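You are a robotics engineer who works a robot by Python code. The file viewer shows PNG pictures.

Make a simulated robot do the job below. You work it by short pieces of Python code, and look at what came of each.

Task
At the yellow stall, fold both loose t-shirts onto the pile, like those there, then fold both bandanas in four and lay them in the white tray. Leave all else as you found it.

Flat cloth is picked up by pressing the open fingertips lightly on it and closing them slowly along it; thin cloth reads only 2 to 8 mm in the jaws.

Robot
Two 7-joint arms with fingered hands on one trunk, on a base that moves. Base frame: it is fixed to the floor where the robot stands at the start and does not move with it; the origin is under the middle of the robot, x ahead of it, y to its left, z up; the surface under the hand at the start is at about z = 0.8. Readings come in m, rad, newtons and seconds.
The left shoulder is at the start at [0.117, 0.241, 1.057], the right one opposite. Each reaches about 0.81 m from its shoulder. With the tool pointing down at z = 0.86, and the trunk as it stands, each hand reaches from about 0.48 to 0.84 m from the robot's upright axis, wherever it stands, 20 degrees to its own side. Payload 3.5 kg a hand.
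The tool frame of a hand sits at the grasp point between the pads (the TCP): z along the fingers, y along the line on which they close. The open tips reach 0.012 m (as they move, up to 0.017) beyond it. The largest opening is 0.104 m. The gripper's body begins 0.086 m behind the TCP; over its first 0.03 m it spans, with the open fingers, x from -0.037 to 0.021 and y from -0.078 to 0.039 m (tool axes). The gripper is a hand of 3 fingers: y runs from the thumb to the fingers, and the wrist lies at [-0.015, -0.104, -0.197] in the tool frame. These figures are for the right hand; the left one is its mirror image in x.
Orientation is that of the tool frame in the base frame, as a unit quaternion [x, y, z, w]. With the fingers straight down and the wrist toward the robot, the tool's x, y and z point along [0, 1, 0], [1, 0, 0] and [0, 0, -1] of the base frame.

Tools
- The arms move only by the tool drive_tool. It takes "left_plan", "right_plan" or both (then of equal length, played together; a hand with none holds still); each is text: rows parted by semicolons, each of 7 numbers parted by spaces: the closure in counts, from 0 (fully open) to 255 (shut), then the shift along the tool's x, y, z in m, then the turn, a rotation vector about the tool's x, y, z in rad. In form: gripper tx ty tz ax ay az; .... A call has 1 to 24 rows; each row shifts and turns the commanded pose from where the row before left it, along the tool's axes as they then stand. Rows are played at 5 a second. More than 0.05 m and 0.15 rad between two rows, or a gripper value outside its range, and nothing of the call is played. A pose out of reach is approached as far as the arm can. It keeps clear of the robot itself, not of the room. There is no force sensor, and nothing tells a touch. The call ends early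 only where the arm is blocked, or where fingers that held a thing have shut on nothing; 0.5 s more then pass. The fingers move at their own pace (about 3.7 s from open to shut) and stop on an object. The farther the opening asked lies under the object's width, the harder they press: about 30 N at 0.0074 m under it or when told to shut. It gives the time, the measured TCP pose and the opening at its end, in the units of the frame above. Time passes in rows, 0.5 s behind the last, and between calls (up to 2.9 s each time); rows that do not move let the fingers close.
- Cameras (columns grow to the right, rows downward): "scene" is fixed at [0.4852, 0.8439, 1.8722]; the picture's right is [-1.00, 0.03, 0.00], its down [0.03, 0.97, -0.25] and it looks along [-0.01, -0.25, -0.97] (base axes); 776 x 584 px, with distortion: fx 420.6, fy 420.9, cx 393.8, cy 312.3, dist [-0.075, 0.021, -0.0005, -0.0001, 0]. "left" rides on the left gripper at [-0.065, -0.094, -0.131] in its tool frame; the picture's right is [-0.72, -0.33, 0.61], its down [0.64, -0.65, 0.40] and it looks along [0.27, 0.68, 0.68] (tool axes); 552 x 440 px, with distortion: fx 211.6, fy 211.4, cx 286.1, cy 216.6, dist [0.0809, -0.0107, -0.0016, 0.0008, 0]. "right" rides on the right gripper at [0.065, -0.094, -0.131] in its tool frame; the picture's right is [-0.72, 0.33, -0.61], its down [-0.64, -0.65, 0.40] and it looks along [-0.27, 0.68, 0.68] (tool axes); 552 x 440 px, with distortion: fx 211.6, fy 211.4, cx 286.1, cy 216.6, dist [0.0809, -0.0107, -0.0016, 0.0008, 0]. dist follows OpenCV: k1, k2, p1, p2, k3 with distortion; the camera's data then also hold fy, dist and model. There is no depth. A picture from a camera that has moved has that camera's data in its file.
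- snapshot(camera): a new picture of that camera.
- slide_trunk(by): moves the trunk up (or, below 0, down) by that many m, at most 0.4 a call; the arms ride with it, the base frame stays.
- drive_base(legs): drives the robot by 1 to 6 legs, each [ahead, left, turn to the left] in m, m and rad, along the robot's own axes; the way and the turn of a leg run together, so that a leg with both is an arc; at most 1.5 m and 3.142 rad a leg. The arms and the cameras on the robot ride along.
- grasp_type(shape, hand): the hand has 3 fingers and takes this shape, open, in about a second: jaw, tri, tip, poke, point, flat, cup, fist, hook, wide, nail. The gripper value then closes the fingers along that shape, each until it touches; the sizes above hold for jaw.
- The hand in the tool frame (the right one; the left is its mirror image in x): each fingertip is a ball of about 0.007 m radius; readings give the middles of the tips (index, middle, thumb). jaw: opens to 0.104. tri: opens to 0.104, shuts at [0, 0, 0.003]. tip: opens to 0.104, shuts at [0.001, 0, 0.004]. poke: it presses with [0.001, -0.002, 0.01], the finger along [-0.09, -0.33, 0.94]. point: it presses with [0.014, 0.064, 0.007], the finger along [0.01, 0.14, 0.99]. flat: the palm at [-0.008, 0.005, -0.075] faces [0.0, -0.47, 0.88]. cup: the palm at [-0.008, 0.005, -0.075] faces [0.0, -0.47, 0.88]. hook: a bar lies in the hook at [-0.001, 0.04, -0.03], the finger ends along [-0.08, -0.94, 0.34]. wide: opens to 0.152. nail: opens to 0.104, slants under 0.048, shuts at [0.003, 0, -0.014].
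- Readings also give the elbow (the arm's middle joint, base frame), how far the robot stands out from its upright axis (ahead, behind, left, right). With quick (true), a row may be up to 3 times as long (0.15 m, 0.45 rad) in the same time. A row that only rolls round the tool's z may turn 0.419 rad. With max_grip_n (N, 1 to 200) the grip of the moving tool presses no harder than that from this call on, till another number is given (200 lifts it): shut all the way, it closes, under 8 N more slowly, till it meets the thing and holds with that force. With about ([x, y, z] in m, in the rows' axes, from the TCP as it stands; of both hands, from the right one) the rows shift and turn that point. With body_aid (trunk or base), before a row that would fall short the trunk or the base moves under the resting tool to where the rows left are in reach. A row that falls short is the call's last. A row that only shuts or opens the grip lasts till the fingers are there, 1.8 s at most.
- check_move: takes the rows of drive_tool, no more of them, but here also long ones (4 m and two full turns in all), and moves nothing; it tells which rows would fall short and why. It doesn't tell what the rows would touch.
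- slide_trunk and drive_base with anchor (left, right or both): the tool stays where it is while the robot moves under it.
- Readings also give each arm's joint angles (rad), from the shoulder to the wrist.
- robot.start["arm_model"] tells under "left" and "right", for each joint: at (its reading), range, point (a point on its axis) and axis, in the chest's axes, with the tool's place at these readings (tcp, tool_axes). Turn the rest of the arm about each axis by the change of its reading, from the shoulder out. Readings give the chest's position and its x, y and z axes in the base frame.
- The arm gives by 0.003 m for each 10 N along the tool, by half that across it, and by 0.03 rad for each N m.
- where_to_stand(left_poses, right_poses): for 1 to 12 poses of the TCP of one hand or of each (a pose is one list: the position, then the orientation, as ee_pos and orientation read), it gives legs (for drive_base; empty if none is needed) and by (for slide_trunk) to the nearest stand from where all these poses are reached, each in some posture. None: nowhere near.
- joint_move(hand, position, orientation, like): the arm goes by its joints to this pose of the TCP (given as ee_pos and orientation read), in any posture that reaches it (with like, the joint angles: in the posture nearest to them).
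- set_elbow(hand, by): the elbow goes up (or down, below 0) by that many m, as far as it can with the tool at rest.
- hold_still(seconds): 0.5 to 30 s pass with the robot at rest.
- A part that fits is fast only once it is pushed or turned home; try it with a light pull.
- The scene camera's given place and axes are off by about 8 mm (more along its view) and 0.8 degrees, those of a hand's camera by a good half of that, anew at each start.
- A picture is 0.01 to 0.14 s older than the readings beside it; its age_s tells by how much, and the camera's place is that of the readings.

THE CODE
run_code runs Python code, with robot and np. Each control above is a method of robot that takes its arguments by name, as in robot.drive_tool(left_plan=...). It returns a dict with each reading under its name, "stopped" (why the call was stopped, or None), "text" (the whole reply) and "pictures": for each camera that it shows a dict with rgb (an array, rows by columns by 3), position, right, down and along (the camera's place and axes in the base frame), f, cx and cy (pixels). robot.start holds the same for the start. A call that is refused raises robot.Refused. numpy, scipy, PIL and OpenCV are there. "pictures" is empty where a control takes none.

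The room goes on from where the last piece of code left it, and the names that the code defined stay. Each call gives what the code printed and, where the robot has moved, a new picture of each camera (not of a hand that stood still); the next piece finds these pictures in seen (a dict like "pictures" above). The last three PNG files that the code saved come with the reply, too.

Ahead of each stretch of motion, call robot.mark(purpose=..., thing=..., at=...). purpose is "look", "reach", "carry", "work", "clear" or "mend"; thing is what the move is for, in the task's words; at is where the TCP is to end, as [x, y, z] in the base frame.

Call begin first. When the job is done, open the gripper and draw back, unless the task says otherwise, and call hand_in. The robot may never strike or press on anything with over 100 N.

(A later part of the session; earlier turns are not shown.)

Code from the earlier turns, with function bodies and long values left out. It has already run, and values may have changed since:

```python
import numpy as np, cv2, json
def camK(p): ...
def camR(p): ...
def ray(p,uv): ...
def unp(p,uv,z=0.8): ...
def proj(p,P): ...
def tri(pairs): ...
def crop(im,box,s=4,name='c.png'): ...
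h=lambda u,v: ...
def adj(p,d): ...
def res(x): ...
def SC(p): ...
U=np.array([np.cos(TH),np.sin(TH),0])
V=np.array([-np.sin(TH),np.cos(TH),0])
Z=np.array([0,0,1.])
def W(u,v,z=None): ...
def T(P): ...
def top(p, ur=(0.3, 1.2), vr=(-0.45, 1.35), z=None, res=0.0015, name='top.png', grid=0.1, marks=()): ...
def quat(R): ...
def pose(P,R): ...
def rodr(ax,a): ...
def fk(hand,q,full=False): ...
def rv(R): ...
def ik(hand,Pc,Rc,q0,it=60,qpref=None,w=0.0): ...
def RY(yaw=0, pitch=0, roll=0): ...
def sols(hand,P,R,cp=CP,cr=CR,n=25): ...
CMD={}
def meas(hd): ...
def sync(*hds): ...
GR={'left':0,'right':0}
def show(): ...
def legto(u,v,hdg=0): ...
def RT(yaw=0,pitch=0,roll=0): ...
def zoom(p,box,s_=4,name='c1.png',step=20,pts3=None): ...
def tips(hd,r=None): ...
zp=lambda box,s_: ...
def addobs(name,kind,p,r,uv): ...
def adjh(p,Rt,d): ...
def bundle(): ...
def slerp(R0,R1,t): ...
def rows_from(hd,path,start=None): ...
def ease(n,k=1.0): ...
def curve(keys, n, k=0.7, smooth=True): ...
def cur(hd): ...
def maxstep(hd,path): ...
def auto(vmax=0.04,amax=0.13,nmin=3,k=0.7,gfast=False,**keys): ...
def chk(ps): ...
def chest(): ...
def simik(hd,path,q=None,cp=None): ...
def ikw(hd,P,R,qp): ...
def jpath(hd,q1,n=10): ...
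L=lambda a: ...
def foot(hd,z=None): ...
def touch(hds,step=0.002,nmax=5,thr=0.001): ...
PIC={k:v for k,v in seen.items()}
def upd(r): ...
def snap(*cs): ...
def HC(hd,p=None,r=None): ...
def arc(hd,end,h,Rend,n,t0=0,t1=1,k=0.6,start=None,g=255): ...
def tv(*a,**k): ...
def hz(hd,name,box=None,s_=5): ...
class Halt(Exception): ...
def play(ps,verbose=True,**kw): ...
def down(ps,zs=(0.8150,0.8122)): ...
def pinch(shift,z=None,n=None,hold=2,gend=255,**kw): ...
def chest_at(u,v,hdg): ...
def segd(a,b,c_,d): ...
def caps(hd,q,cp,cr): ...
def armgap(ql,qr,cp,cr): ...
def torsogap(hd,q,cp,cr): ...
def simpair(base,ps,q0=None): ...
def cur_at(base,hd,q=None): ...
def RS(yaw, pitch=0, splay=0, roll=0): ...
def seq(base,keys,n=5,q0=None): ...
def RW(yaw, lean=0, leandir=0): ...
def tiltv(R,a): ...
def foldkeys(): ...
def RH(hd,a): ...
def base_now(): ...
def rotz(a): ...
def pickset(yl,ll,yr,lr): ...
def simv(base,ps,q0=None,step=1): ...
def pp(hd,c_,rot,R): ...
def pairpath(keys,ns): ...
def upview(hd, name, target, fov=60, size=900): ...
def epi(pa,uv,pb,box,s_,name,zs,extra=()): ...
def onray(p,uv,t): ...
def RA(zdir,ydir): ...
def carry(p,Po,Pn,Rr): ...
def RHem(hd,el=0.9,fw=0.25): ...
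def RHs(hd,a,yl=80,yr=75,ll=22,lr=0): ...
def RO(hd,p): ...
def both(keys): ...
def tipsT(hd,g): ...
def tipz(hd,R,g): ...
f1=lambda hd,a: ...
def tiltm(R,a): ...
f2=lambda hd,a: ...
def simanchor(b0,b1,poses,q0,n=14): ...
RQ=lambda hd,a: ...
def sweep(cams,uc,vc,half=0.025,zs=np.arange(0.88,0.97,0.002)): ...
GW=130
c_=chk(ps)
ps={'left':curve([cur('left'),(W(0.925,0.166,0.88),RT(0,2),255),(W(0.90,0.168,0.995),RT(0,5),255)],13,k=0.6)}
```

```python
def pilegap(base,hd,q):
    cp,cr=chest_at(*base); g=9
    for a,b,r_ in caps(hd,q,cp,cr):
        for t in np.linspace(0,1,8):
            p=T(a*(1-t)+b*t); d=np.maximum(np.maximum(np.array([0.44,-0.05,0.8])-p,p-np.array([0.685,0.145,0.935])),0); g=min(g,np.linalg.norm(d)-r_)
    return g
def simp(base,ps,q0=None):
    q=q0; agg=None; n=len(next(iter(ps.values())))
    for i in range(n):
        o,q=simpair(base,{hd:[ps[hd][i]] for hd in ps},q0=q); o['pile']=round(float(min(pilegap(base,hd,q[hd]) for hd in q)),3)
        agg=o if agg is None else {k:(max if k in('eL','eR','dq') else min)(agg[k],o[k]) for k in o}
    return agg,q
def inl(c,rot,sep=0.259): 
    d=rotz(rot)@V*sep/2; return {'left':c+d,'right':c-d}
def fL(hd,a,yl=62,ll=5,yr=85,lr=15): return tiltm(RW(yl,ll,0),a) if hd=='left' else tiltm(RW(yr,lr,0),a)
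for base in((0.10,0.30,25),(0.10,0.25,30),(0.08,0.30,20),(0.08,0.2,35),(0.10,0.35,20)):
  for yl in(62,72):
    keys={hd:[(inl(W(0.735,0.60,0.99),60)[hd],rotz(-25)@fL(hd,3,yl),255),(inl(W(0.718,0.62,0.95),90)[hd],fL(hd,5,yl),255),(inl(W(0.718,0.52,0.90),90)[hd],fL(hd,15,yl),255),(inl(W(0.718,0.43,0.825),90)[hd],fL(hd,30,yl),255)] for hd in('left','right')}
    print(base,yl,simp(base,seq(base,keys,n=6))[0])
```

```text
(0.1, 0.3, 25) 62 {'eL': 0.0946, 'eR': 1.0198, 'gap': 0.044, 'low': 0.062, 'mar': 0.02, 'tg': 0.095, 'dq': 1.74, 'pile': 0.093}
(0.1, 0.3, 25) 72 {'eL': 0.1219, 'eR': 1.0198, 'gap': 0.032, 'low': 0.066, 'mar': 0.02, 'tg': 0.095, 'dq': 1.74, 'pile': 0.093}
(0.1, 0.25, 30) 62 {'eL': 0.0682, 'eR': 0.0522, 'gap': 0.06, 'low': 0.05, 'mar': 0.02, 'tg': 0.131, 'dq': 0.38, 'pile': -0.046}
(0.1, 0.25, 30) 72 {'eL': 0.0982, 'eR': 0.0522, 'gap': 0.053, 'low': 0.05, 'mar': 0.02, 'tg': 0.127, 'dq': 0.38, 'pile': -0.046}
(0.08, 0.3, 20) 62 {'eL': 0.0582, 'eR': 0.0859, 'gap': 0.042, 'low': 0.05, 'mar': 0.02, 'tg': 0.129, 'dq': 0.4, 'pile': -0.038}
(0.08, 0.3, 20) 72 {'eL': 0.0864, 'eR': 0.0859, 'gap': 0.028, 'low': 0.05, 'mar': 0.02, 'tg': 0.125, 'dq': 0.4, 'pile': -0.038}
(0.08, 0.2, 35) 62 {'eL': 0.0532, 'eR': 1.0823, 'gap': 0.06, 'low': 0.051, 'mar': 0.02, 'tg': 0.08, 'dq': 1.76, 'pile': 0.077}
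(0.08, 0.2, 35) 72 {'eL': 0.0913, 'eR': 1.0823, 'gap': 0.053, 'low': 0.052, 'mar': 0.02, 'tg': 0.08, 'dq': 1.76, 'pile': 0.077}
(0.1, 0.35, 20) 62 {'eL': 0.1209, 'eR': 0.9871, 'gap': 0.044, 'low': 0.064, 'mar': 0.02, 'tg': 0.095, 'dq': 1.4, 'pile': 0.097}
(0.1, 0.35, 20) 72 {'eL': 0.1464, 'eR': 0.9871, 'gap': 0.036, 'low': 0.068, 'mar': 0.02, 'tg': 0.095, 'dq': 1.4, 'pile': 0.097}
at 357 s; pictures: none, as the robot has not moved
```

```python
def f3(hd,a,yl=-85,ll=8,yr=80,lr=-4): return tiltv(RW(yl,ll,0),a) if hd=='left' else tiltv(RW(yr,lr,0),a)
u0=0.635
for base in((0.10,0.55,-15),(0.08,0.55,-15),(0.10,0.50,-10),(0.10,0.6,-20),(0.12,0.5,-5),(0.06,0.52,-10)):
    VB={'left':0.47+0.13,'right':0.47-0.13}
    k1={hd:[(W(0.83,VB[hd],0.96),RT(0,5),255),(W(0.74,VB[hd],0.915),RT(0,12),255),(W(u0+0.02,VB[hd],0.825),RT(0,30),255),(W(u0-0.02,VB[hd],0.83),RT(0,5),255),(W(u0,VB[hd],0.90),RT(0,5),255)] for hd in VB}
    o1,q=simp(base,seq(base,k1,n=6))
    UU={'left':u0+0.135,'right':u0+0.015}
    k2={hd:[(W(UU[hd],0.34+(0.1 if hd=='left' else 0),0.88),f3(hd,0),255),(W(UU[hd],0.34,0.812),f3(hd,0),255),(W(UU[hd],0.47,0.92),f3(hd,18),255),(W(UU[hd],0.585,0.83),f3(hd,36),255),(W(UU[hd],0.6,0.83),f3(hd,0),255),(W(UU[hd],0.65,0.83),f3(hd,-8),255),(W(UU[hd],0.55,0.88),f3(hd,-8),255),(W(UU[hd],0.485,0.815),f3(hd,-10),255),(W(UU[hd],0.52,1.02),f3(hd,0),255)] for hd in VB}
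    o2,q=simp(base,seq(base,k2,n=6,q0=q),q0=q)
    print(base,o1,'\n    ',o2)
```

```text
(0.1, 0.55, -15) {'eL': 0.0, 'eR': 0.0003, 'gap': 0.083, 'low': 0.067, 'mar': 0.04, 'tg': 0.11, 'dq': 0.23, 'pile': 0.018} 
     {'eL': 0.0003, 'eR': 0.1718, 'gap': 0.021, 'low': 0.05, 'mar': 0.02, 'tg': 0.132, 'dq': 0.45, 'pile': 0.015}
(0.08, 0.55, -15) {'eL': 0.0003, 'eR': 0.9724, 'gap': -0.0, 'low': 0.067, 'mar': 0.02, 'tg': 0.064, 'dq': 1.88, 'pile': 0.111} 
     {'eL': 0.0003, 'eR': 0.3526, 'gap': -0.014, 'low': 0.05, 'mar': 0.02, 'tg': 0.102, 'dq': 0.57, 'pile': 0.032}
(0.1, 0.5, -10) {'eL': 0.0, 'eR': 0.0003, 'gap': 0.084, 'low': 0.067, 'mar': 0.06, 'tg': 0.115, 'dq': 0.18, 'pile': -0.006} 
     {'eL': 0.0003, 'eR': 0.3045, 'gap': 0.017, 'low': 0.05, 'mar': 0.02, 'tg': 0.093, 'dq': 0.44, 'pile': 0.015}
(0.1, 0.6, -20) {'eL': 0.0017, 'eR': 0.0039, 'gap': 0.082, 'low': 0.067, 'mar': 0.02, 'tg': 0.111, 'dq': 0.4, 'pile': 0.043} 
     {'eL': 0.0003, 'eR': 0.1622, 'gap': 0.025, 'low': 0.05, 'mar': 0.02, 'tg': 0.132, 'dq': 0.48, 'pile': 0.042}
(0.12, 0.5, -5) {'eL': 0.0003, 'eR': 0.0002, 'gap': 0.085, 'low': 0.067, 'mar': 0.08, 'tg': 0.108, 'dq': 0.15, 'pile': -0.015} 
     {'eL': 0.0003, 'eR': 0.0665, 'gap': 0.01, 'low': 0.05, 'mar': 0.02, 'tg': 0.137, 'dq': 0.45, 'pile': -0.011}
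(0.06, 0.52, -10) {'eL': 0.0003, 'eR': 0.9455, 'gap': -0.036, 'low': 0.067, 'mar': 0.02, 'tg': 0.063, 'dq': 1.94, 'pile': 0.117} 
     {'eL': 0.029, 'eR': 0.3671, 'gap': -0.031, 'low': 0.05, 'mar': 0.02, 'tg': 0.099, 'dq': 0.55, 'pile': 0.013}
at 357 s; pictures: none, as the robot has not moved
```

```python
def test(base,vc,u0,yl=-85,ll=10,yr=72,lr=0):
    VB={'left':vc+0.13,'right':vc-0.13}; f=lambda hd,a:f3(hd,a,yl,ll,yr,lr)
    k1={hd:[(W(u0+0.17,VB[hd],0.96),RS(0,8,0),255),(W(u0+0.10,VB[hd],0.915),RT(0,14),255),(W(u0+0.02,VB[hd],0.825),RT(0,28),255),(W(u0-0.02,VB[hd],0.83),RT(0,5),255),(W(u0,VB[hd],0.90),RT(0,5),255)] for hd in VB}
    o1,q=simp(base,seq(base,k1,n=4))
    UU={'left':u0+0.135,'right':u0+0.015}
    k2={hd:[(W(UU[hd],vc-0.13+(0.1 if hd=='left' else 0),0.88),f(hd,0),255),(W(UU[hd],vc-0.13,0.812),f(hd,0),255),(W(UU[hd],vc,0.92),f(hd,18),255),(W(UU[hd],vc+0.10,0.83),f(hd,34),255),(W(UU[hd],vc+0.11,0.83),f(hd,0),255),(W(UU[hd],vc+0.17,0.83),f(hd,-8),255),(W(UU[hd],vc+0.08,0.88),f(hd,-8),255),(W(UU[hd],vc+0.015,0.815),f(hd,-10),255),(W(UU[hd],vc+0.05,1.02),f(hd,0),255)] for hd in VB}
    o2,q=simp(base,seq(base,k2,n=4,q0=q),q0=q)
    g=lambda o:(o['eL'],o['eR'],o['gap'],o['mar'],o['pile'])
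    return g(o1),g(o2)
for u0 in(0.62,0.65):
  for base in((0.12,0.64,0),(0.12,0.68,-8),(0.13,0.72,-15),(0.13,0.68,-15),(0.13,0.76,-22),(0.15,0.62,0),(0.15,0.68,-10)):
    print(u0,base,*test(base,0.55,u0))
```

```text
0.62 (0.12, 0.64, 0) (0.0, 0.0063, 0.085, 0.02, 0.035) (0.1481, 0.0003, 0.033, 0.02, 0.028)
0.62 (0.12, 0.68, -8) (0.0029, 0.0, 0.085, 0.02, 0.064) (0.8934, 0.0003, -0.014, 0.02, 0.049)
0.62 (0.13, 0.72, -15) (0.0408, 0.0, 0.083, 0.02, 0.092) (0.0003, 0.0003, 0.033, 0.1, 0.076)
0.62 (0.13, 0.68, -15) (0.0389, 0.0, 0.083, 0.02, 0.065) (0.0002, 0.0002, 0.033, 0.2, 0.054)
0.62 (0.13, 0.76, -22) (0.0226, 0.0, 0.081, 0.02, 0.13) (0.0003, 0.0003, 0.033, 0.23, 0.11)
0.62 (0.15, 0.62, 0) (0.0017, 0.0553, 0.085, 0.02, 0.003) (0.0003, 0.0003, 0.033, 0.06, 0.016)
0.62 (0.15, 0.68, -10) (0.0434, 0.0001, 0.084, 0.02, 0.053) (0.0002, 0.0003, 0.033, 0.21, 0.038)
0.65 (0.12, 0.64, 0) (0.0, 0.0, 0.085, 0.12, 0.026) (0.1255, 0.0002, 0.033, 0.02, 0.035)
0.65 (0.12, 0.68, -8) (0.0003, 0.0, 0.085, 0.02, 0.056) (0.0949, 0.0002, 0.029, 0.02, 0.05)
0.65 (0.13, 0.72, -15) (0.0085, 0.0, 0.083, 0.02, 0.085) (0.9498, 0.0002, -0.046, 0.02, 0.079)
0.65 (0.13, 0.68, -15) (0.0031, 0.0, 0.083, 0.02, 0.058) (0.0002, 0.0002, 0.033, 0.13, 0.053)
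0.65 (0.13, 0.76, -22) (0.0351, 0.0001, 0.081, 0.02, 0.125) (0.9349, 0.0003, -0.055, 0.02, 0.125)
0.65 (0.15, 0.62, 0) (0.0, 0.0039, 0.085, 0.02, 0.0) (0.8708, 0.0003, -0.001, 0.02, 0.022)
0.65 (0.15, 0.68, -10) (0.007, 0.0, 0.084, 0.02, 0.044) (0.0258, 0.0002, 0.033, 0.02, 0.04)
at 357 s; pictures: none, as the robot has not moved
```

```python
robot.mark(purpose='carry',thing='purple bandana',at=L(W(0.665,0.68,0.825)))
r=upd(robot.drive_base(legs=[legto(0.13,0.68,-15)])); sync(); show()
vc=0.55; VB={'left':vc+0.1295,'right':vc-0.1295}
kk=[(0.845,0.965,7),(0.835,0.935,8),(0.76,0.91,13),(0.70,0.87,19),(0.668,0.83,23)]
ps=auto(**{hd:[(W(u_,VB[hd],z_),RS(0,p_,-4 if hd=='left' else 0),255) for u_,z_,p_ in kk] for hd in VB},vmax=0.02)
o,q=simp(base_now(),ps); c_=chk(ps);print(o,c_,len(ps['left']))
print([round(np.linalg.norm(a[0]-b[0]),3) for a,b in zip(ps['left'],ps['right'])])
```

```text
t 360.8 stopped None base uv [0.135 0.678] hdg -15.3 chest [0.229 0.655 1.061]
left uvz [0.8784 0.5871 0.9946] err [0. 0. 0.] rot 0.0 w 0.0067 elbow [0.61 0.84 1.08] q [ 1.88  0.23 -1.13  1.03  0.88 -1.42  0.69] tips [[-0.0058, 0.01, 0.004], [0.0111, 0.0098, 0.0028], [-0.0016, -0.0047, 0.0017]]
right uvz [0.8077 0.3437 0.995 ] err [0. 0. 0.] rot 0.0 w 0.0046 elbow [0.44 0.26 1.1 ] q [ 1.97  0.36 -1.32  1.11  1.05 -1.34  0.75] tips [[0.0057, 0.0066, 0.0036], [-0.0107, 0.0048, 0.0024], [0.0013, -0.0059, 0.0009]]
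{'eL': 0.0003, 'eR': 0.0003, 'gap': 0.083, 'low': 0.088, 'mar': 0.07, 'tg': 0.109, 'dq': 0.13, 'pile': 0.056} every row is in reach 27
[np.float64(0.253), np.float64(0.252), np.float64(0.251), np.float64(0.251), np.float64(0.251), np.float64(0.252), np.float64(0.253), np.float64(0.255), np.float64(0.258), np.float64(0.259), np.float64(0.259), np.float64(0.259), np.float64(0.259), np.float64(0.259), np.float64(0.259), np.float64(0.259), np.float64(0.259), np.float64(0.259), np.float64(0.259), np.float64(0.259), np.float64(0.259), np.float64(0.259), np.float64(0.259), np.float64(0.259), np.float64(0.259), np.float64(0.259), np.float64(0.259)]
at 361 s; pictures: scene, right, left
```

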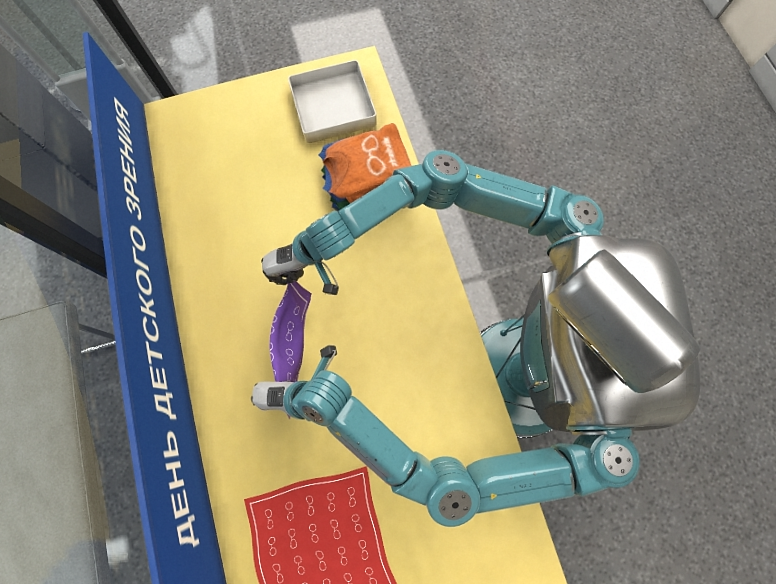

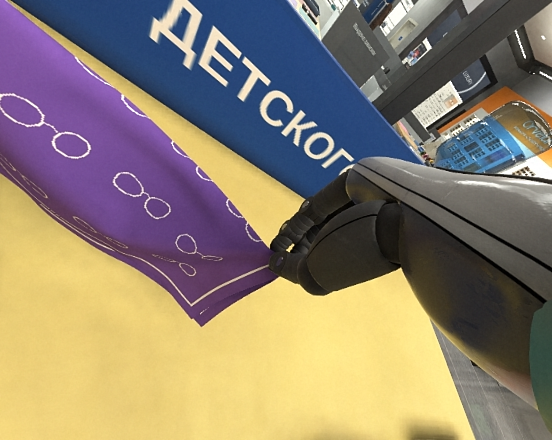

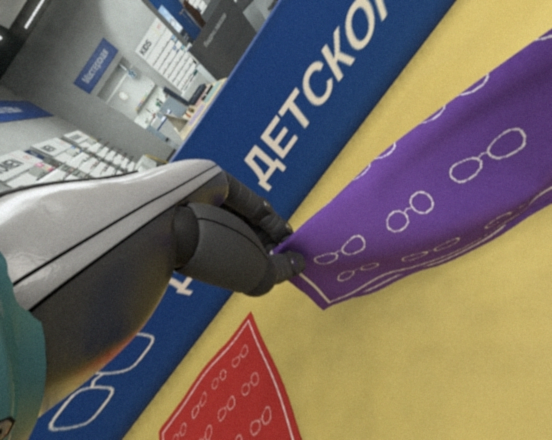

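```python
VB={'left':vc+0.129,'right':vc-0.129}
kk=[(0.858,0.975,7),(0.79,0.935,10),(0.735,0.90,15),(0.69,0.862,20),(0.666,0.826,24)]
ps=auto(**{hd:[(W(u_,VB[hd],z_),RS(0,p_,-4 if hd=='left' else 0),255) for u_,z_,p_ in kk] for hd in VB},vmax=0.024)
o,q=simp(base_now(),ps); c_=chk(ps);print(o,c_,len(ps['left']))
print([float(round(np.linalg.norm(a[0]-b[0]),3)) for a,b in zip(ps['left'],ps['right'])])
if 'short' not in c_:
    r=play(ps); tv((0.55,0.95),(0.33,0.80),0.0005,z=0.805)
```

```text
{'eL': 0.0003, 'eR': 0.0003, 'gap': 0.083, 'low': 0.081, 'mar': 0.06, 'tg': 0.107, 'dq': 0.18, 'pile': 0.057} every row is in reach 25
[0.253, 0.252, 0.252, 0.253, 0.254, 0.255, 0.256, 0.258, 0.258, 0.258, 0.258, 0.258, 0.258, 0.258, 0.258, 0.258, 0.258, 0.258, 0.258, 0.258, 0.258, 0.258, 0.258, 0.258, 0.258]
t 368.6 stopped None base uv [0.135 0.679] hdg -15.3 chest [0.229 0.655 1.061]
left uvz [0.6654 0.6797 0.8263] err [-0.6  0.7  0.3] rot 0.2 w 0.0067 elbow [0.58 0.97 0.94] q [ 1.4   0.63 -1.51  2.38  0.1  -1.95  1.62] tips [[-0.0058, 0.01, 0.004], [0.0111, 0.0098, 0.0028], [0.0001, -0.0039, 0.0013]]
right uvz [0.6655 0.4214 0.8265] err [-0.5  0.4  0.5] rot 0.3 w 0.0046 elbow [0.34 0.17 0.97] q [ 1.46  0.8  -1.46  2.17  0.25 -1.16  1.31] tips [[0.006, 0.0068, 0.0031], [-0.0107, 0.0048, 0.0024], [0.0013, -0.0059, 0.0009]]
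at 369 s; pictures: scene, right, left, top.png
```

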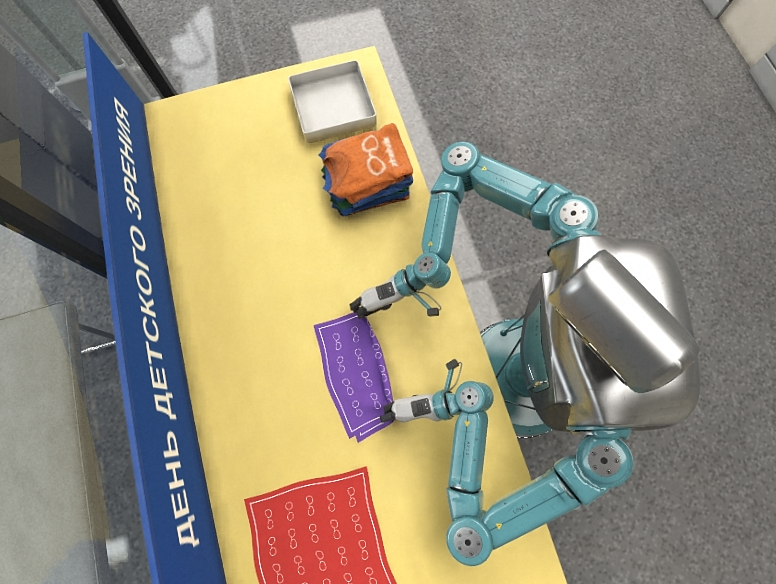

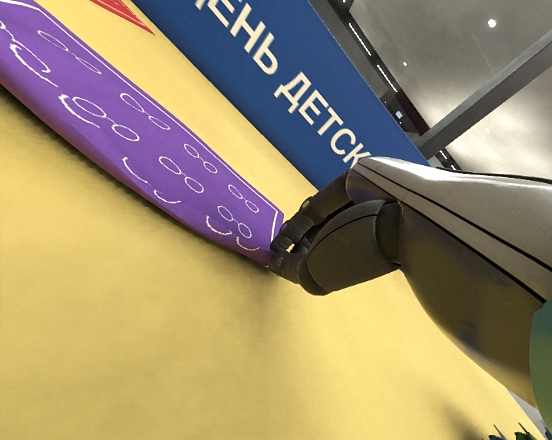

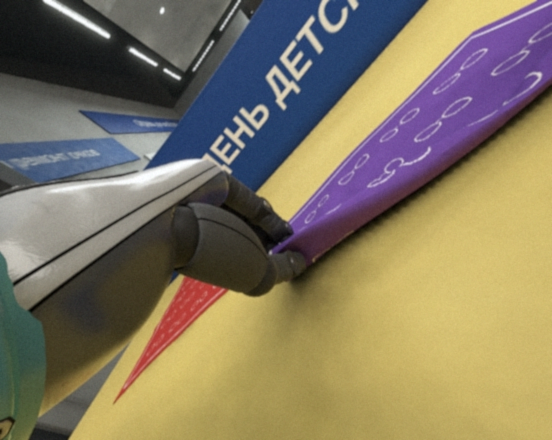

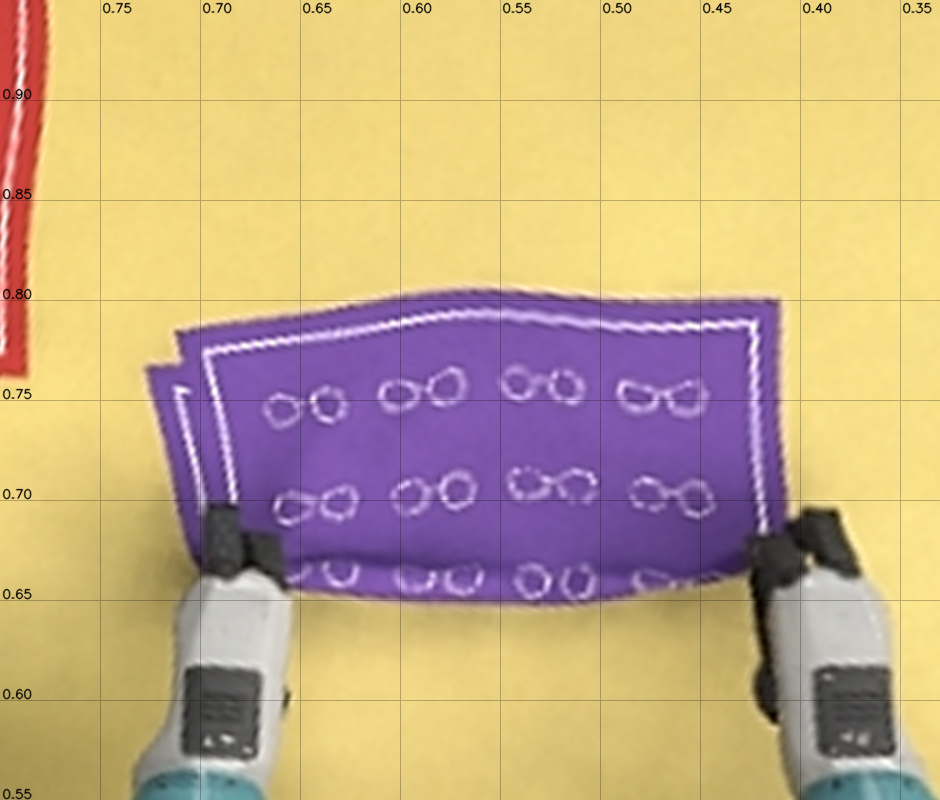

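```python
robot.mark(purpose='clear',thing='purple bandana',at=L(W(0.62,VB['left'],0.88)))
ps={}
for hd in VB:
    P,R=CMD[hd]; sp=-4 if hd=='left' else 0; p=[]; P1_=P-0.005*Z-0.002*U
    for i in range(1,6): p.append((P+(P1_-P)*i/5,slerp(R,RS(0,14,sp),i/5),255-17*i))
    p+=curve([p[-1],(W(0.645,VB[hd],0.820),RS(0,2,sp),165),(W(0.615,VB[hd],0.822),RS(0,-6,sp),165),(W(0.612,VB[hd],0.865),RS(0,-4,sp),165)],10,k=0.4)
    ps[hd]=p
o,q=simp(base_now(),ps); c_=chk(ps);print(o,c_,[maxstep(hd,ps[hd]) for hd in ps])
if 'short' not in c_:
    r=play(ps); tv((0.55,0.95),(0.33,0.80),0.0005,z=0.805)
```

```text
{'eL': 0.0012, 'eR': 0.0003, 'gap': 0.095, 'low': 0.085, 'mar': 0.02, 'tg': 0.108, 'dq': 0.08, 'pile': 0.055} every row is in reach [(np.float64(0.016197337707058737), np.float64(0.060018332160615404)), (np.float64(0.016197337707058713), np.float64(0.06001833216061541))]
t 372.0 stopped None base uv [0.135 0.679] hdg -15.3 chest [0.228 0.655 1.061]
left uvz [0.6111 0.6798 0.8649] err [-0.9  0.8 -0.1] rot 0.1 w 0.0355 elbow [0.6  0.97 1.03] q [ 1.73  0.65 -1.4   2.35  1.01 -1.85  1.77] tips [[-0.0063, 0.0246, 0.0039], [0.011, 0.0246, 0.0045], [-0.0007, -0.0262, 0.0032]]
right uvz [0.6112 0.422  0.8647] err [-0.8  1.  -0.3] rot 0.3 w 0.0353 elbow [0.37 0.18 1.03] q [ 1.71  0.74 -1.36  2.1   1.04 -1.44  1.07] tips [[0.006, 0.0255, 0.0037], [-0.0113, 0.0248, 0.0041], [0.0002, -0.0263, 0.0033]]
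at 372 s; pictures: scene, right, left, top.png
```

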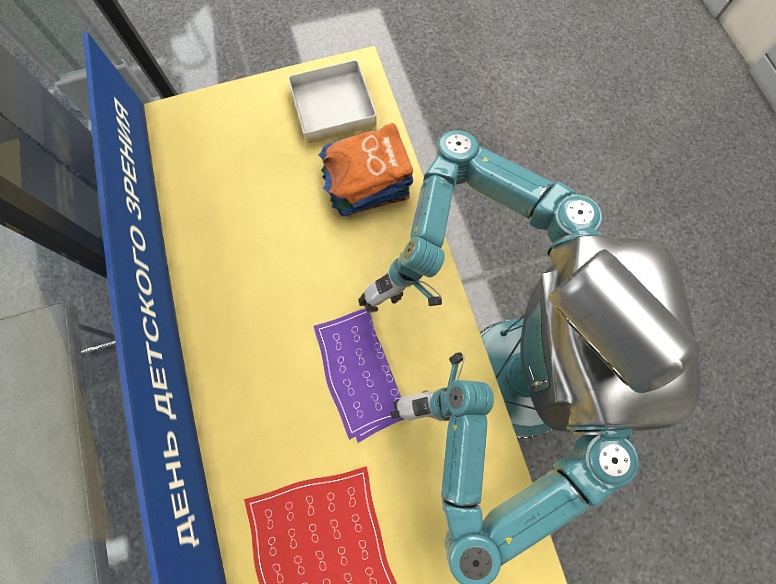

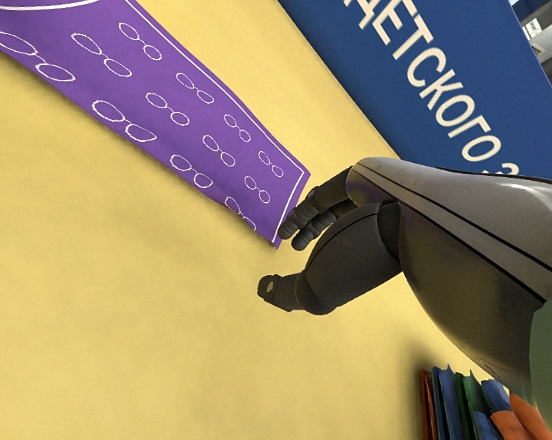

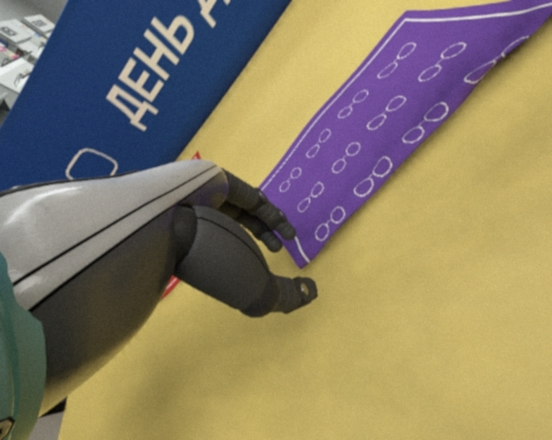

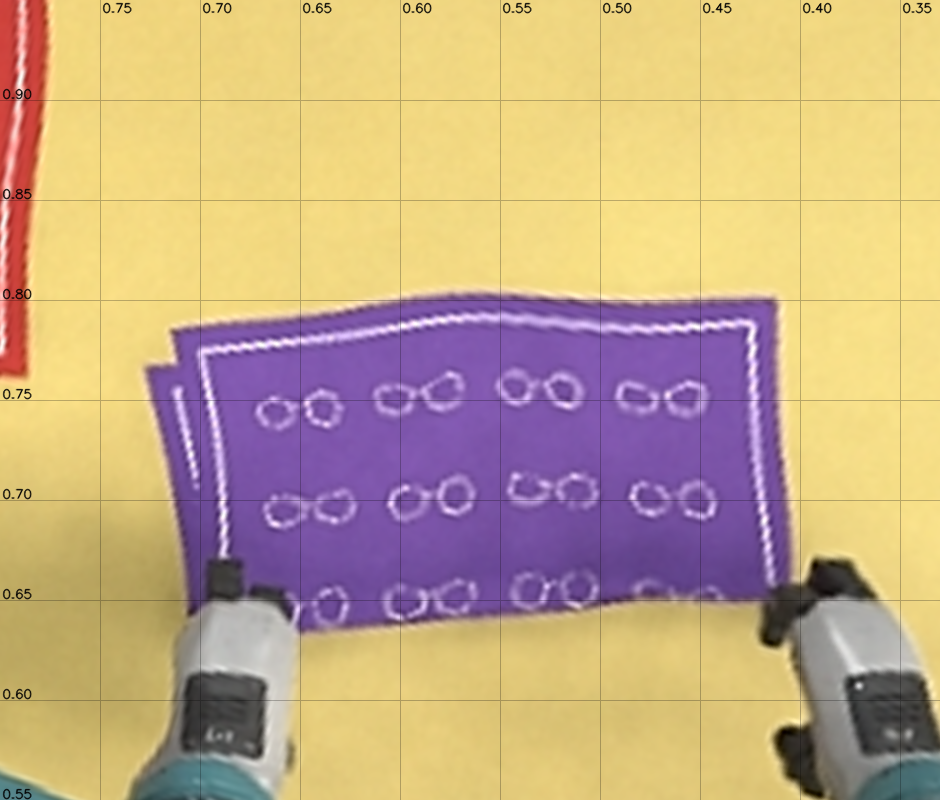

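```python
GW=135
PM={'left':(0.762,0.565),'right':(0.653,0.554)}
for yl,ll,yr,lr in((-86,3,85,0),(-86,5,80,-3),(-90,3,80,0),(-95,3,85,0),(-86,0,90,0)):
    f=lambda hd,a:f3(hd,a,yl,ll,yr,lr)
    ps=auto(left=[(W(0.70,0.665,0.875),RW(-45,5,0),GW),(W(*PM['left'],0.85),f('left',0),GW),(W(*PM['left'],0.81),f('left',0),GW)],right=[(W(0.63,0.47,0.87),RW(45,0,0),GW),(W(*PM['right'],0.85),f('right',0),GW),(W(*PM['right'],0.81),f('right',0),GW)])
    o,q=simp(base_now(),ps); print(yl,ll,yr,lr,o)
    k={hd:[(W(*PM[hd],1.11),f(hd,0),255)] for hd in PM}; o,q=simp(base_now(),seq(base_now(),k,n=8,q0=q),q0=q); print('   lift',o)
    bt=(0.0,-0.125,-15); UT={'left':0.627,'right':0.518}
    k={hd:[(W(UT[hd],-0.15,0.99),f(hd,0),255),(W(UT[hd],-0.23,0.91),f(hd,-8),255),(W(UT[hd],-0.30,0.83),f(hd,-5),255)] for hd in PM}; o,q=simp(bt,seq(bt,k,n=5,q0=q),q0=q); print('   tray',o)
```

```text
-86 3 85 0 {'eL': 0.0002, 'eR': 0.0002, 'gap': 0.034, 'low': 0.112, 'mar': 0.16, 'tg': 0.111, 'dq': 0.2, 'pile': 0.064}
   lift {'eL': 0.0001, 'eR': 0.0001, 'gap': 0.034, 'low': 0.15, 'mar': 0.35, 'tg': 0.16, 'dq': 0.16, 'pile': 0.097}
   tray {'eL': 0.0001, 'eR': 0.0, 'gap': 0.033, 'low': 0.128, 'mar': 0.42, 'tg': 0.164, 'dq': 0.16, 'pile': 0.044}
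-86 5 80 -3 {'eL': 0.0003, 'eR': 0.0002, 'gap': 0.027, 'low': 0.11, 'mar': 0.16, 'tg': 0.111, 'dq': 0.21, 'pile': 0.064}
   lift {'eL': 0.0001, 'eR': 0.0001, 'gap': 0.027, 'low': 0.147, 'mar': 0.35, 'tg': 0.16, 'dq': 0.15, 'pile': 0.097}
   tray {'eL': 0.0, 'eR': 0.0, 'gap': 0.026, 'low': 0.133, 'mar': 0.42, 'tg': 0.164, 'dq': 0.15, 'pile': 0.044}
-90 3 80 0 {'eL': 0.0003, 'eR': 0.0002, 'gap': 0.034, 'low': 0.113, 'mar': 0.16, 'tg': 0.111, 'dq': 0.21, 'pile': 0.064}
   lift {'eL': 0.0001, 'eR': 0.0, 'gap': 0.034, 'low': 0.15, 'mar': 0.4, 'tg': 0.165, 'dq': 0.17, 'pile': 0.091}
   tray {'eL': 0.0001, 'eR': 0.0, 'gap': 0.033, 'low': 0.129, 'mar': 0.46, 'tg': 0.168, 'dq': 0.18, 'pile': 0.044}
-95 3 85 0 {'eL': 0.0003, 'eR': 0.0003, 'gap': 0.033, 'low': 0.113, 'mar': 0.16, 'tg': 0.111, 'dq': 0.21, 'pile': 0.063}
   lift {'eL': 0.0002, 'eR': 0.0001, 'gap': 0.033, 'low': 0.151, 'mar': 0.35, 'tg': 0.158, 'dq': 0.2, 'pile': 0.096}
   tray {'eL': 0.0002, 'eR': 0.0, 'gap': 0.033, 'low': 0.128, 'mar': 0.42, 'tg': 0.164, 'dq': 0.21, 'pile': 0.045}
-86 0 90 0 {'eL': 0.0002, 'eR': 0.0003, 'gap': 0.037, 'low': 0.116, 'mar': 0.16, 'tg': 0.111, 'dq': 0.2, 'pile': 0.064}
   lift {'eL': 0.0002, 'eR': 0.0001, 'gap': 0.038, 'low': 0.153, 'mar': 0.3, 'tg': 0.155, 'dq': 0.17, 'pile': 0.103}
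   tray {'eL': 0.0001, 'eR': 0.0, 'gap': 0.037, 'low': 0.128, 'mar': 0.37, 'tg': 0.159, 'dq': 0.18, 'pile': 0.044}
at 372 s; pictures: none, as the robot has not moved
```

```python
show()
fb=lambda hd,a:f3(hd,a,-86,0,90,0)
robot.mark(purpose='reach',thing='purple bandana, middle line',at=L(W(*PM['left'],0.812)))
ps=auto(left=[(W(0.70,0.665,0.875),RW(-45,3,0),GW),(W(*PM['left'],0.843),fb('left',0),GW)],right=[(W(0.63,0.47,0.87),RW(45,0,0),GW),(W(*PM['right'],0.843),fb('right',0),GW)],amax=0.14)
o,q=simp(base_now(),ps); c_=chk(ps);print(o,c_,len(ps['left']))
if 'short' not in c_ and o['gap']>0.015:
    r=play(ps); snap('left','right')
    zoom(HC('right'),(60,40,420,420),2,'c1.png',pts3=np.r_[tips('right'),foot('right',0.805),foot('left',0.805)])
    zoom(HC('left'),(170,40,530,420),2,'c2.png',pts3=np.r_[tips('left'),foot('left',0.805),foot('right',0.805)])
    print(T(tips('left')).round(3),T(tips('right')).round(3))
```

```text
t 372.0 stopped None base uv [0.135 0.679] hdg -15.3 chest [0.228 0.655 1.061]
left uvz [0.6111 0.6798 0.8649] err [-0.9  0.8 -0.1] rot 0.1 w 0.0355 elbow [0.6  0.97 1.03] q [ 1.73  0.65 -1.4   2.35  1.01 -1.85  1.77] tips [[-0.0063, 0.0246, 0.0039], [0.011, 0.0246, 0.0045], [-0.0007, -0.0262, 0.0032]]
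right uvz [0.6112 0.422  0.8647] err [-0.8  1.  -0.3] rot 0.3 w 0.0353 elbow [0.37 0.18 1.03] q [ 1.71  0.74 -1.36  2.1   1.04 -1.44  1.07] tips [[0.006, 0.0255, 0.0037], [-0.0113, 0.0248, 0.0041], [0.0002, -0.0263, 0.0033]]
{'eL': 0.0003, 'eR': 0.0002, 'gap': 0.038, 'low': 0.149, 'mar': 0.17, 'tg': 0.111, 'dq': 0.21, 'pile': 0.062} every row is in reach 16
t 376.1 stopped None base uv [0.135 0.679] hdg -15.3 chest [0.228 0.655 1.061]
left uvz [0.7621 0.5659 0.8429] err [ 0.1  0.9 -0.1] rot 0.2 w 0.0479 elbow [0.61 0.9  1.02] q [ 1.7   0.43 -1.36  1.25  1.68 -1.08 -0.49] tips [[-0.0062, 0.0302, 0.0046], [0.0107, 0.0325, 0.0038], [-0.0012, -0.0319, 0.0033]]
right uvz [0.6529 0.5547 0.8435] err [-0.1  0.7  0.5] rot 0.2 w 0.0477 elbow [0.45 0.28 1.  ] q [ 1.64  0.29 -1.3   1.36  1.81 -1.29 -0.85] tips [[0.0061, 0.0307, 0.0038], [-0.011, 0.0314, 0.0038], [-0.0001, -0.0325, 0.003]]
[[0.758 0.535 0.838]
 [0.775 0.534 0.839]
 [0.759 0.598 0.839]] [[0.647 0.585 0.84 ]
 [0.664 0.586 0.84 ]
 [0.653 0.522 0.84 ]]
at 376 s; pictures: scene, right, left, c1.png, c2.png
```

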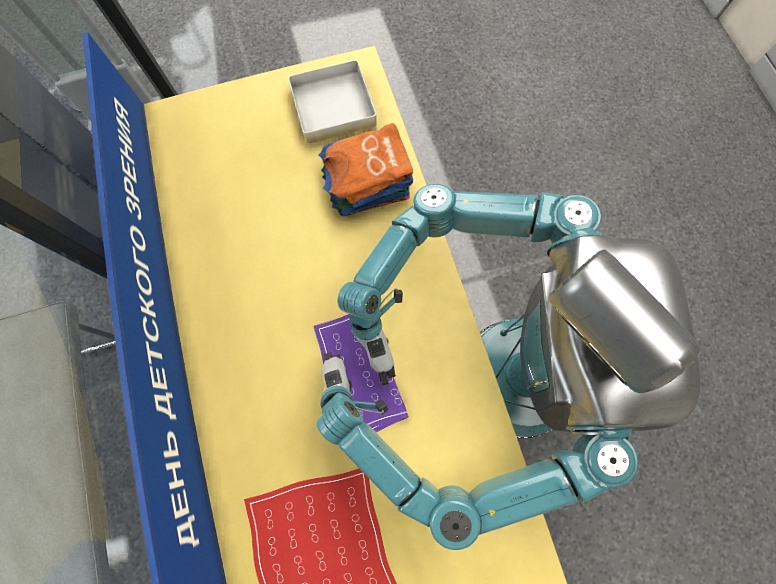

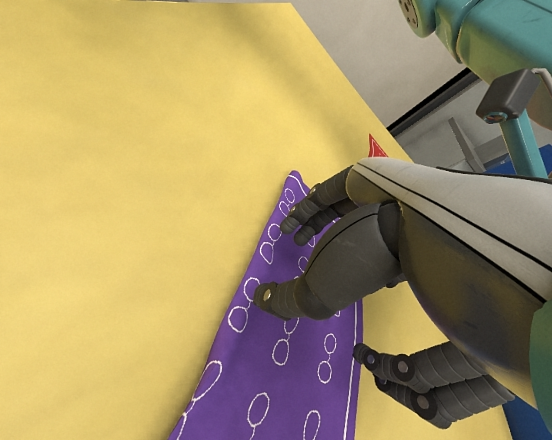

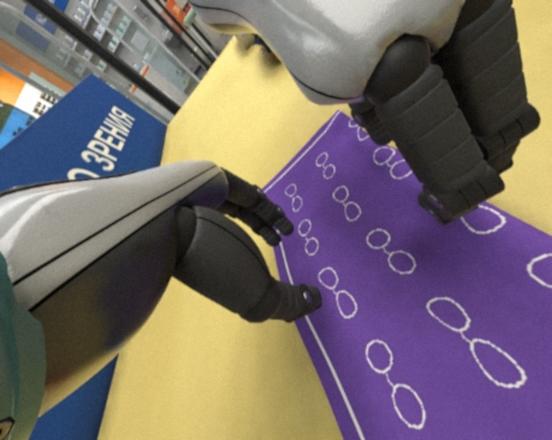

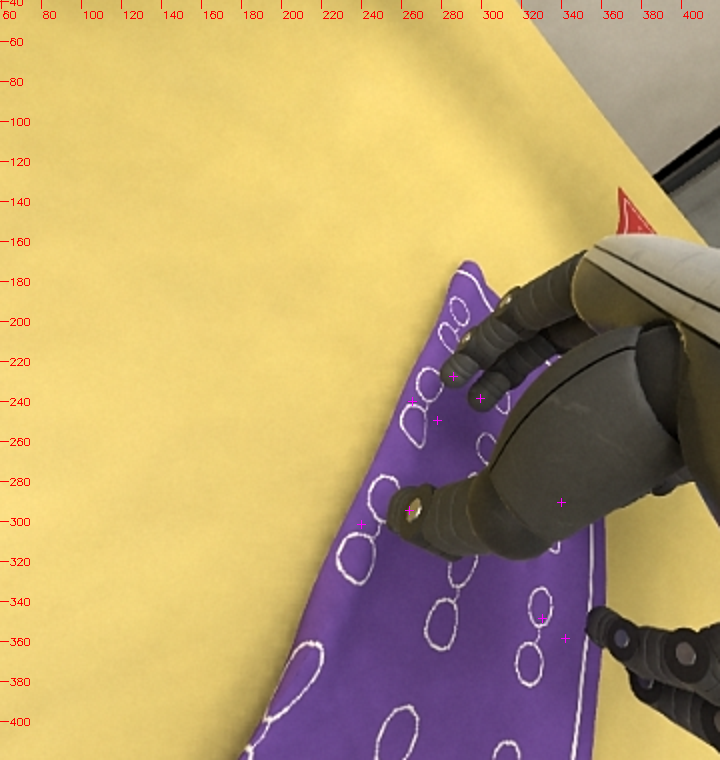

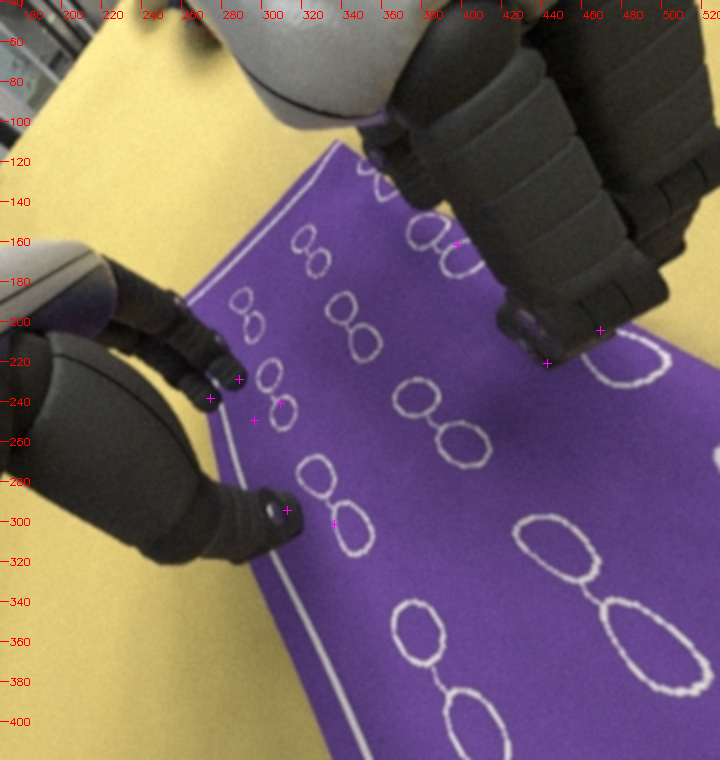

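```python
print(GR,T(CMD['left'][0]).round(3),T(CMD['right'][0]).round(3))
if GR['left']==GW and CMD['left'][0][2]>0.84:
    ps=down(auto(**{hd:[(W(*PM[hd],0.822),fb(hd,0),GW)] for hd in PM},vmax=0.012,k=0.9),zs=(0.8170,0.8138,0.8112))
    r=play(ps)
    robot.mark(purpose='work',thing='purple bandana, fold in four',at=L(W(*PM['left'],1.0)))
    r=pinch({'left':0.0,'right':0.0},z=0.8102,n=13,max_grip_n=12)
    tv((0.55,0.95),(0.33,0.80),0.0005,z=0.805)
    hz('left','c1.png',(200,80,520,420),3); hz('right','c2.png',(130,130,420,440),3)
```

```text
{'left': 135, 'right': 135} [0.762 0.565 0.843] [0.653 0.554 0.843]
t 377.7 stopped None base uv [0.135 0.679] hdg -15.3 chest [0.228 0.655 1.061]
left uvz [0.7621 0.5656 0.8135] err [0.1 0.6 2.3] rot 0.3 w 0.0485 elbow [0.61 0.9  1.  ] q [ 1.64  0.42 -1.37  1.24  1.66 -1.03 -0.52] tips [[-0.0062, 0.0302, 0.0046], [0.0109, 0.0317, 0.0035], [0.0, -0.0332, 0.0027]]
right uvz [0.6526 0.5548 0.8131] err [-0.4  0.8  1.9] rot 0.2 w 0.0479 elbow [0.44 0.28 0.99] q [ 1.58  0.29 -1.31  1.35  1.78 -1.26 -0.88] tips [[0.0061, 0.0307, 0.0038], [-0.011, 0.0314, 0.0038], [-0.0001, -0.0325, 0.003]]
t 381.2 stopped None base uv [0.135 0.679] hdg -15.3 chest [0.228 0.655 1.061]
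left uvz [0.7611 0.5653 0.8125] err [-0.9  0.3  2.3] rot 0.3 w 0.0123 elbow [0.61 0.9  1.  ] q [ 1.64  0.42 -1.37  1.24  1.66 -1.03 -0.52] tips [[-0.0057, 0.0099, 0.0036], [0.0108, 0.0114, 0.0039], [-0.002, -0.0064, 0.0006]]
right uvz [0.6524 0.5554 0.8128] err [-0.6  1.4  2.6] rot 0.3 w 0.0106 elbow [0.44 0.28 0.99] q [ 1.58  0.29 -1.31  1.35  1.78 -1.26 -0.88] tips [[0.0058, 0.0096, 0.0027], [-0.0106, 0.0094, 0.0021], [-0.0004, -0.005, 0.0003]]
at 381 s; pictures: scene, right, left, top.png, c1.png, c2.png
```

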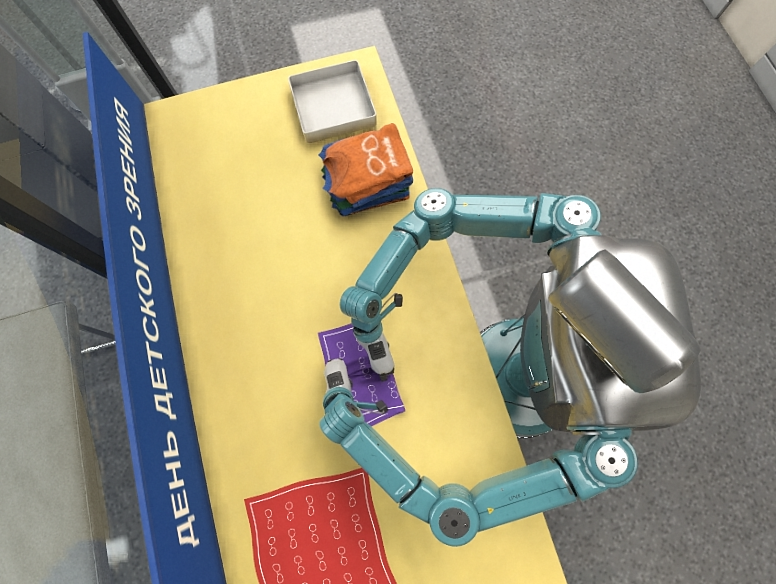

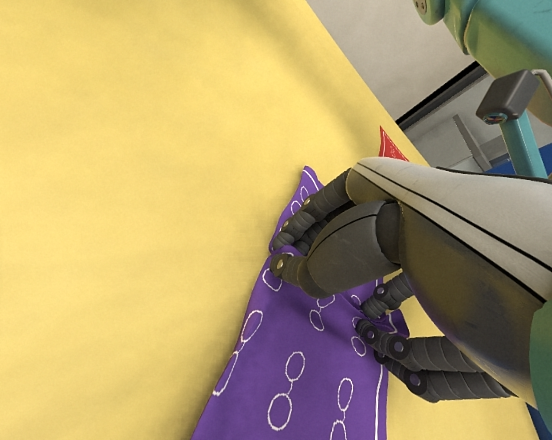

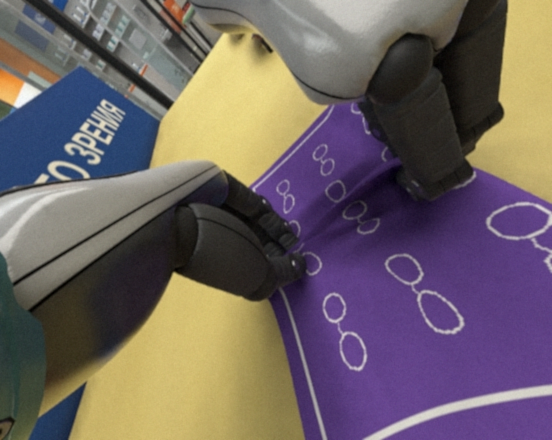

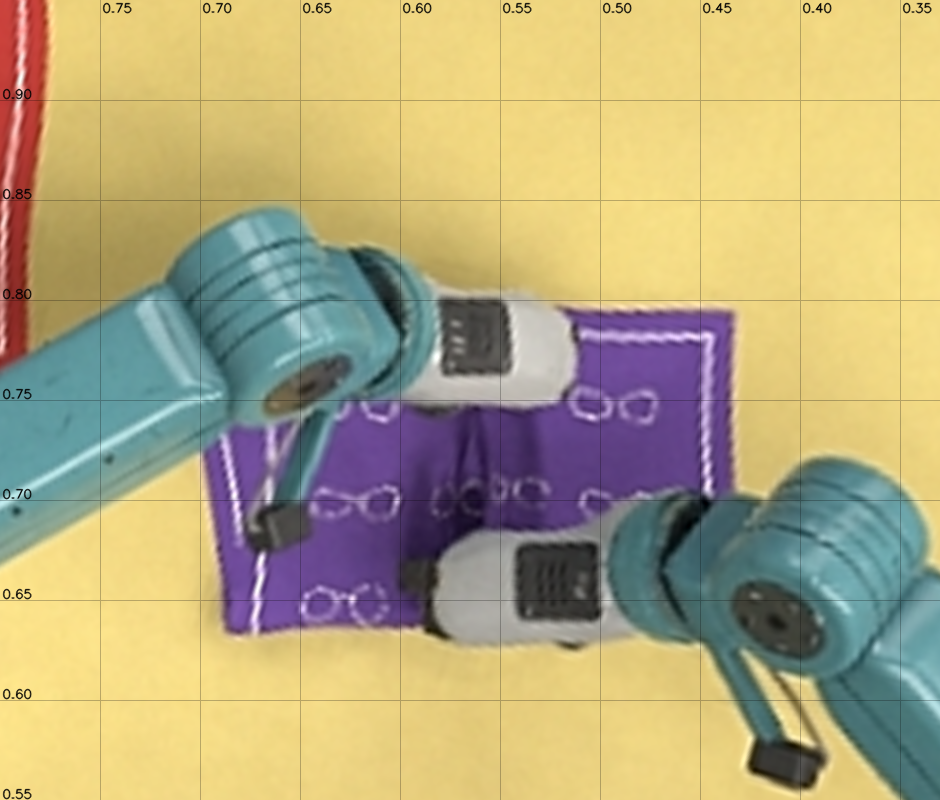

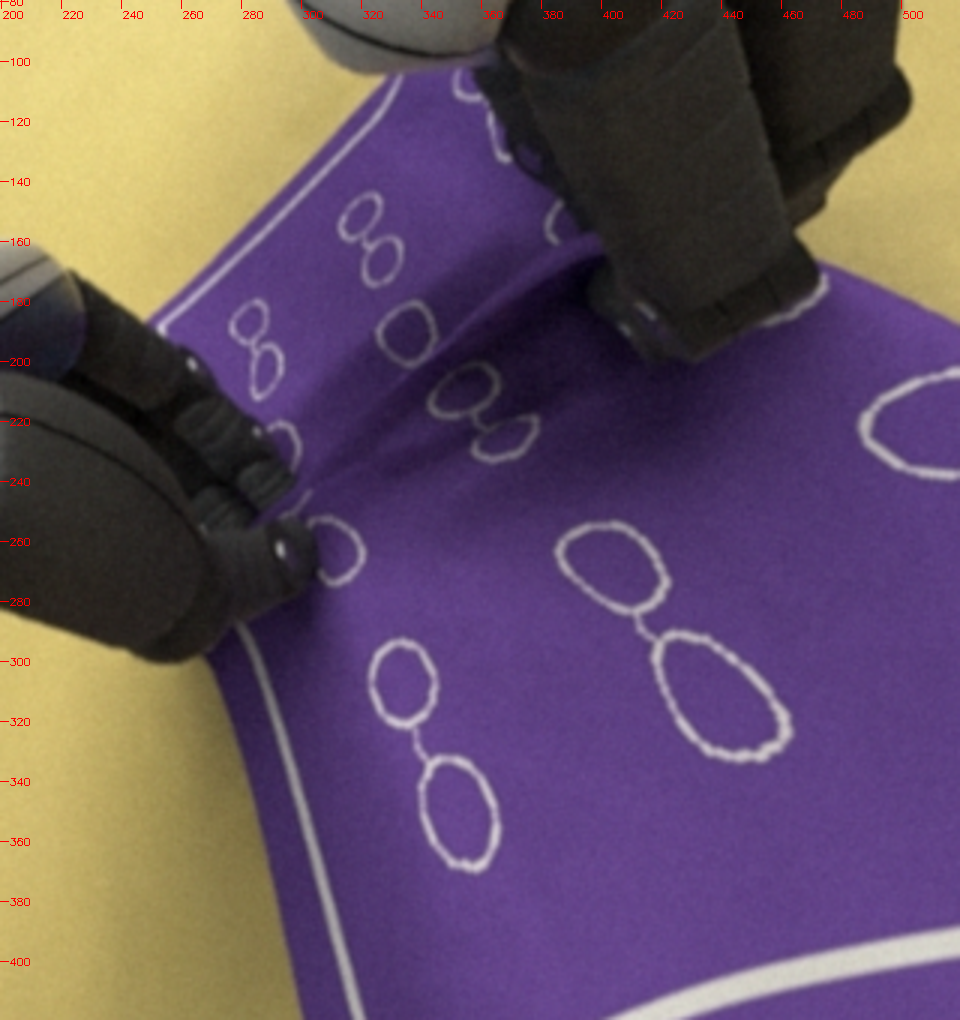

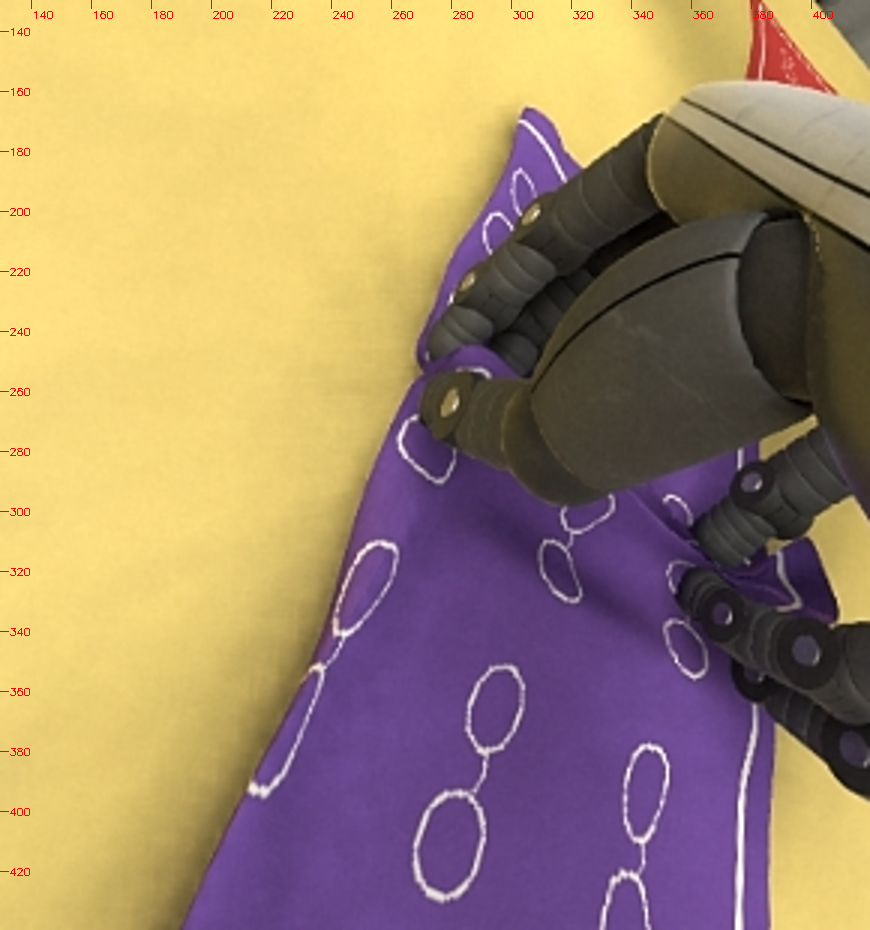

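```python
ps=auto(left=[(W(0.761,0.565,0.985),fb('left',0),255)],right=[(W(0.653,0.555,0.985),fb('right',0),255)],vmax=0.02,k=0.8)
try: r=play(ps)
except Halt as e: print('halt',e)
snap('left','right','scene')
upview('left','c1.png',W(0.71,0.56,0.90),fov=90,size=800); upview('right','c2.png',W(0.71,0.56,0.90),fov=80,size=800)
```

```text
t 384.2 stopped None base uv [0.135 0.679] hdg -15.3 chest [0.228 0.655 1.061]
left uvz [0.7616 0.5656 0.9849] err [ 0.6  0.6 -0.1] rot 0.1 w 0.0101 elbow [0.61 0.89 1.09] q [ 1.94  0.37 -1.28  1.14  1.79 -1.32 -0.44] tips [[-0.0057, 0.0099, 0.0036], [0.011, 0.0095, 0.0019], [-0.002, -0.0064, 0.0006]]
right uvz [0.6527 0.5557 0.9859] err [-0.3  0.7  0.9] rot 0.2 w 0.0099 elbow [0.46 0.3  1.08] q [ 1.9   0.23 -1.19  1.25  1.96 -1.49 -0.75] tips [[0.0046, 0.0088, 0.0034], [-0.0104, 0.0096, 0.0017], [-0.0004, -0.005, 0.0003]]
at 385 s; pictures: scene, right, left, c1.png, c2.png
```

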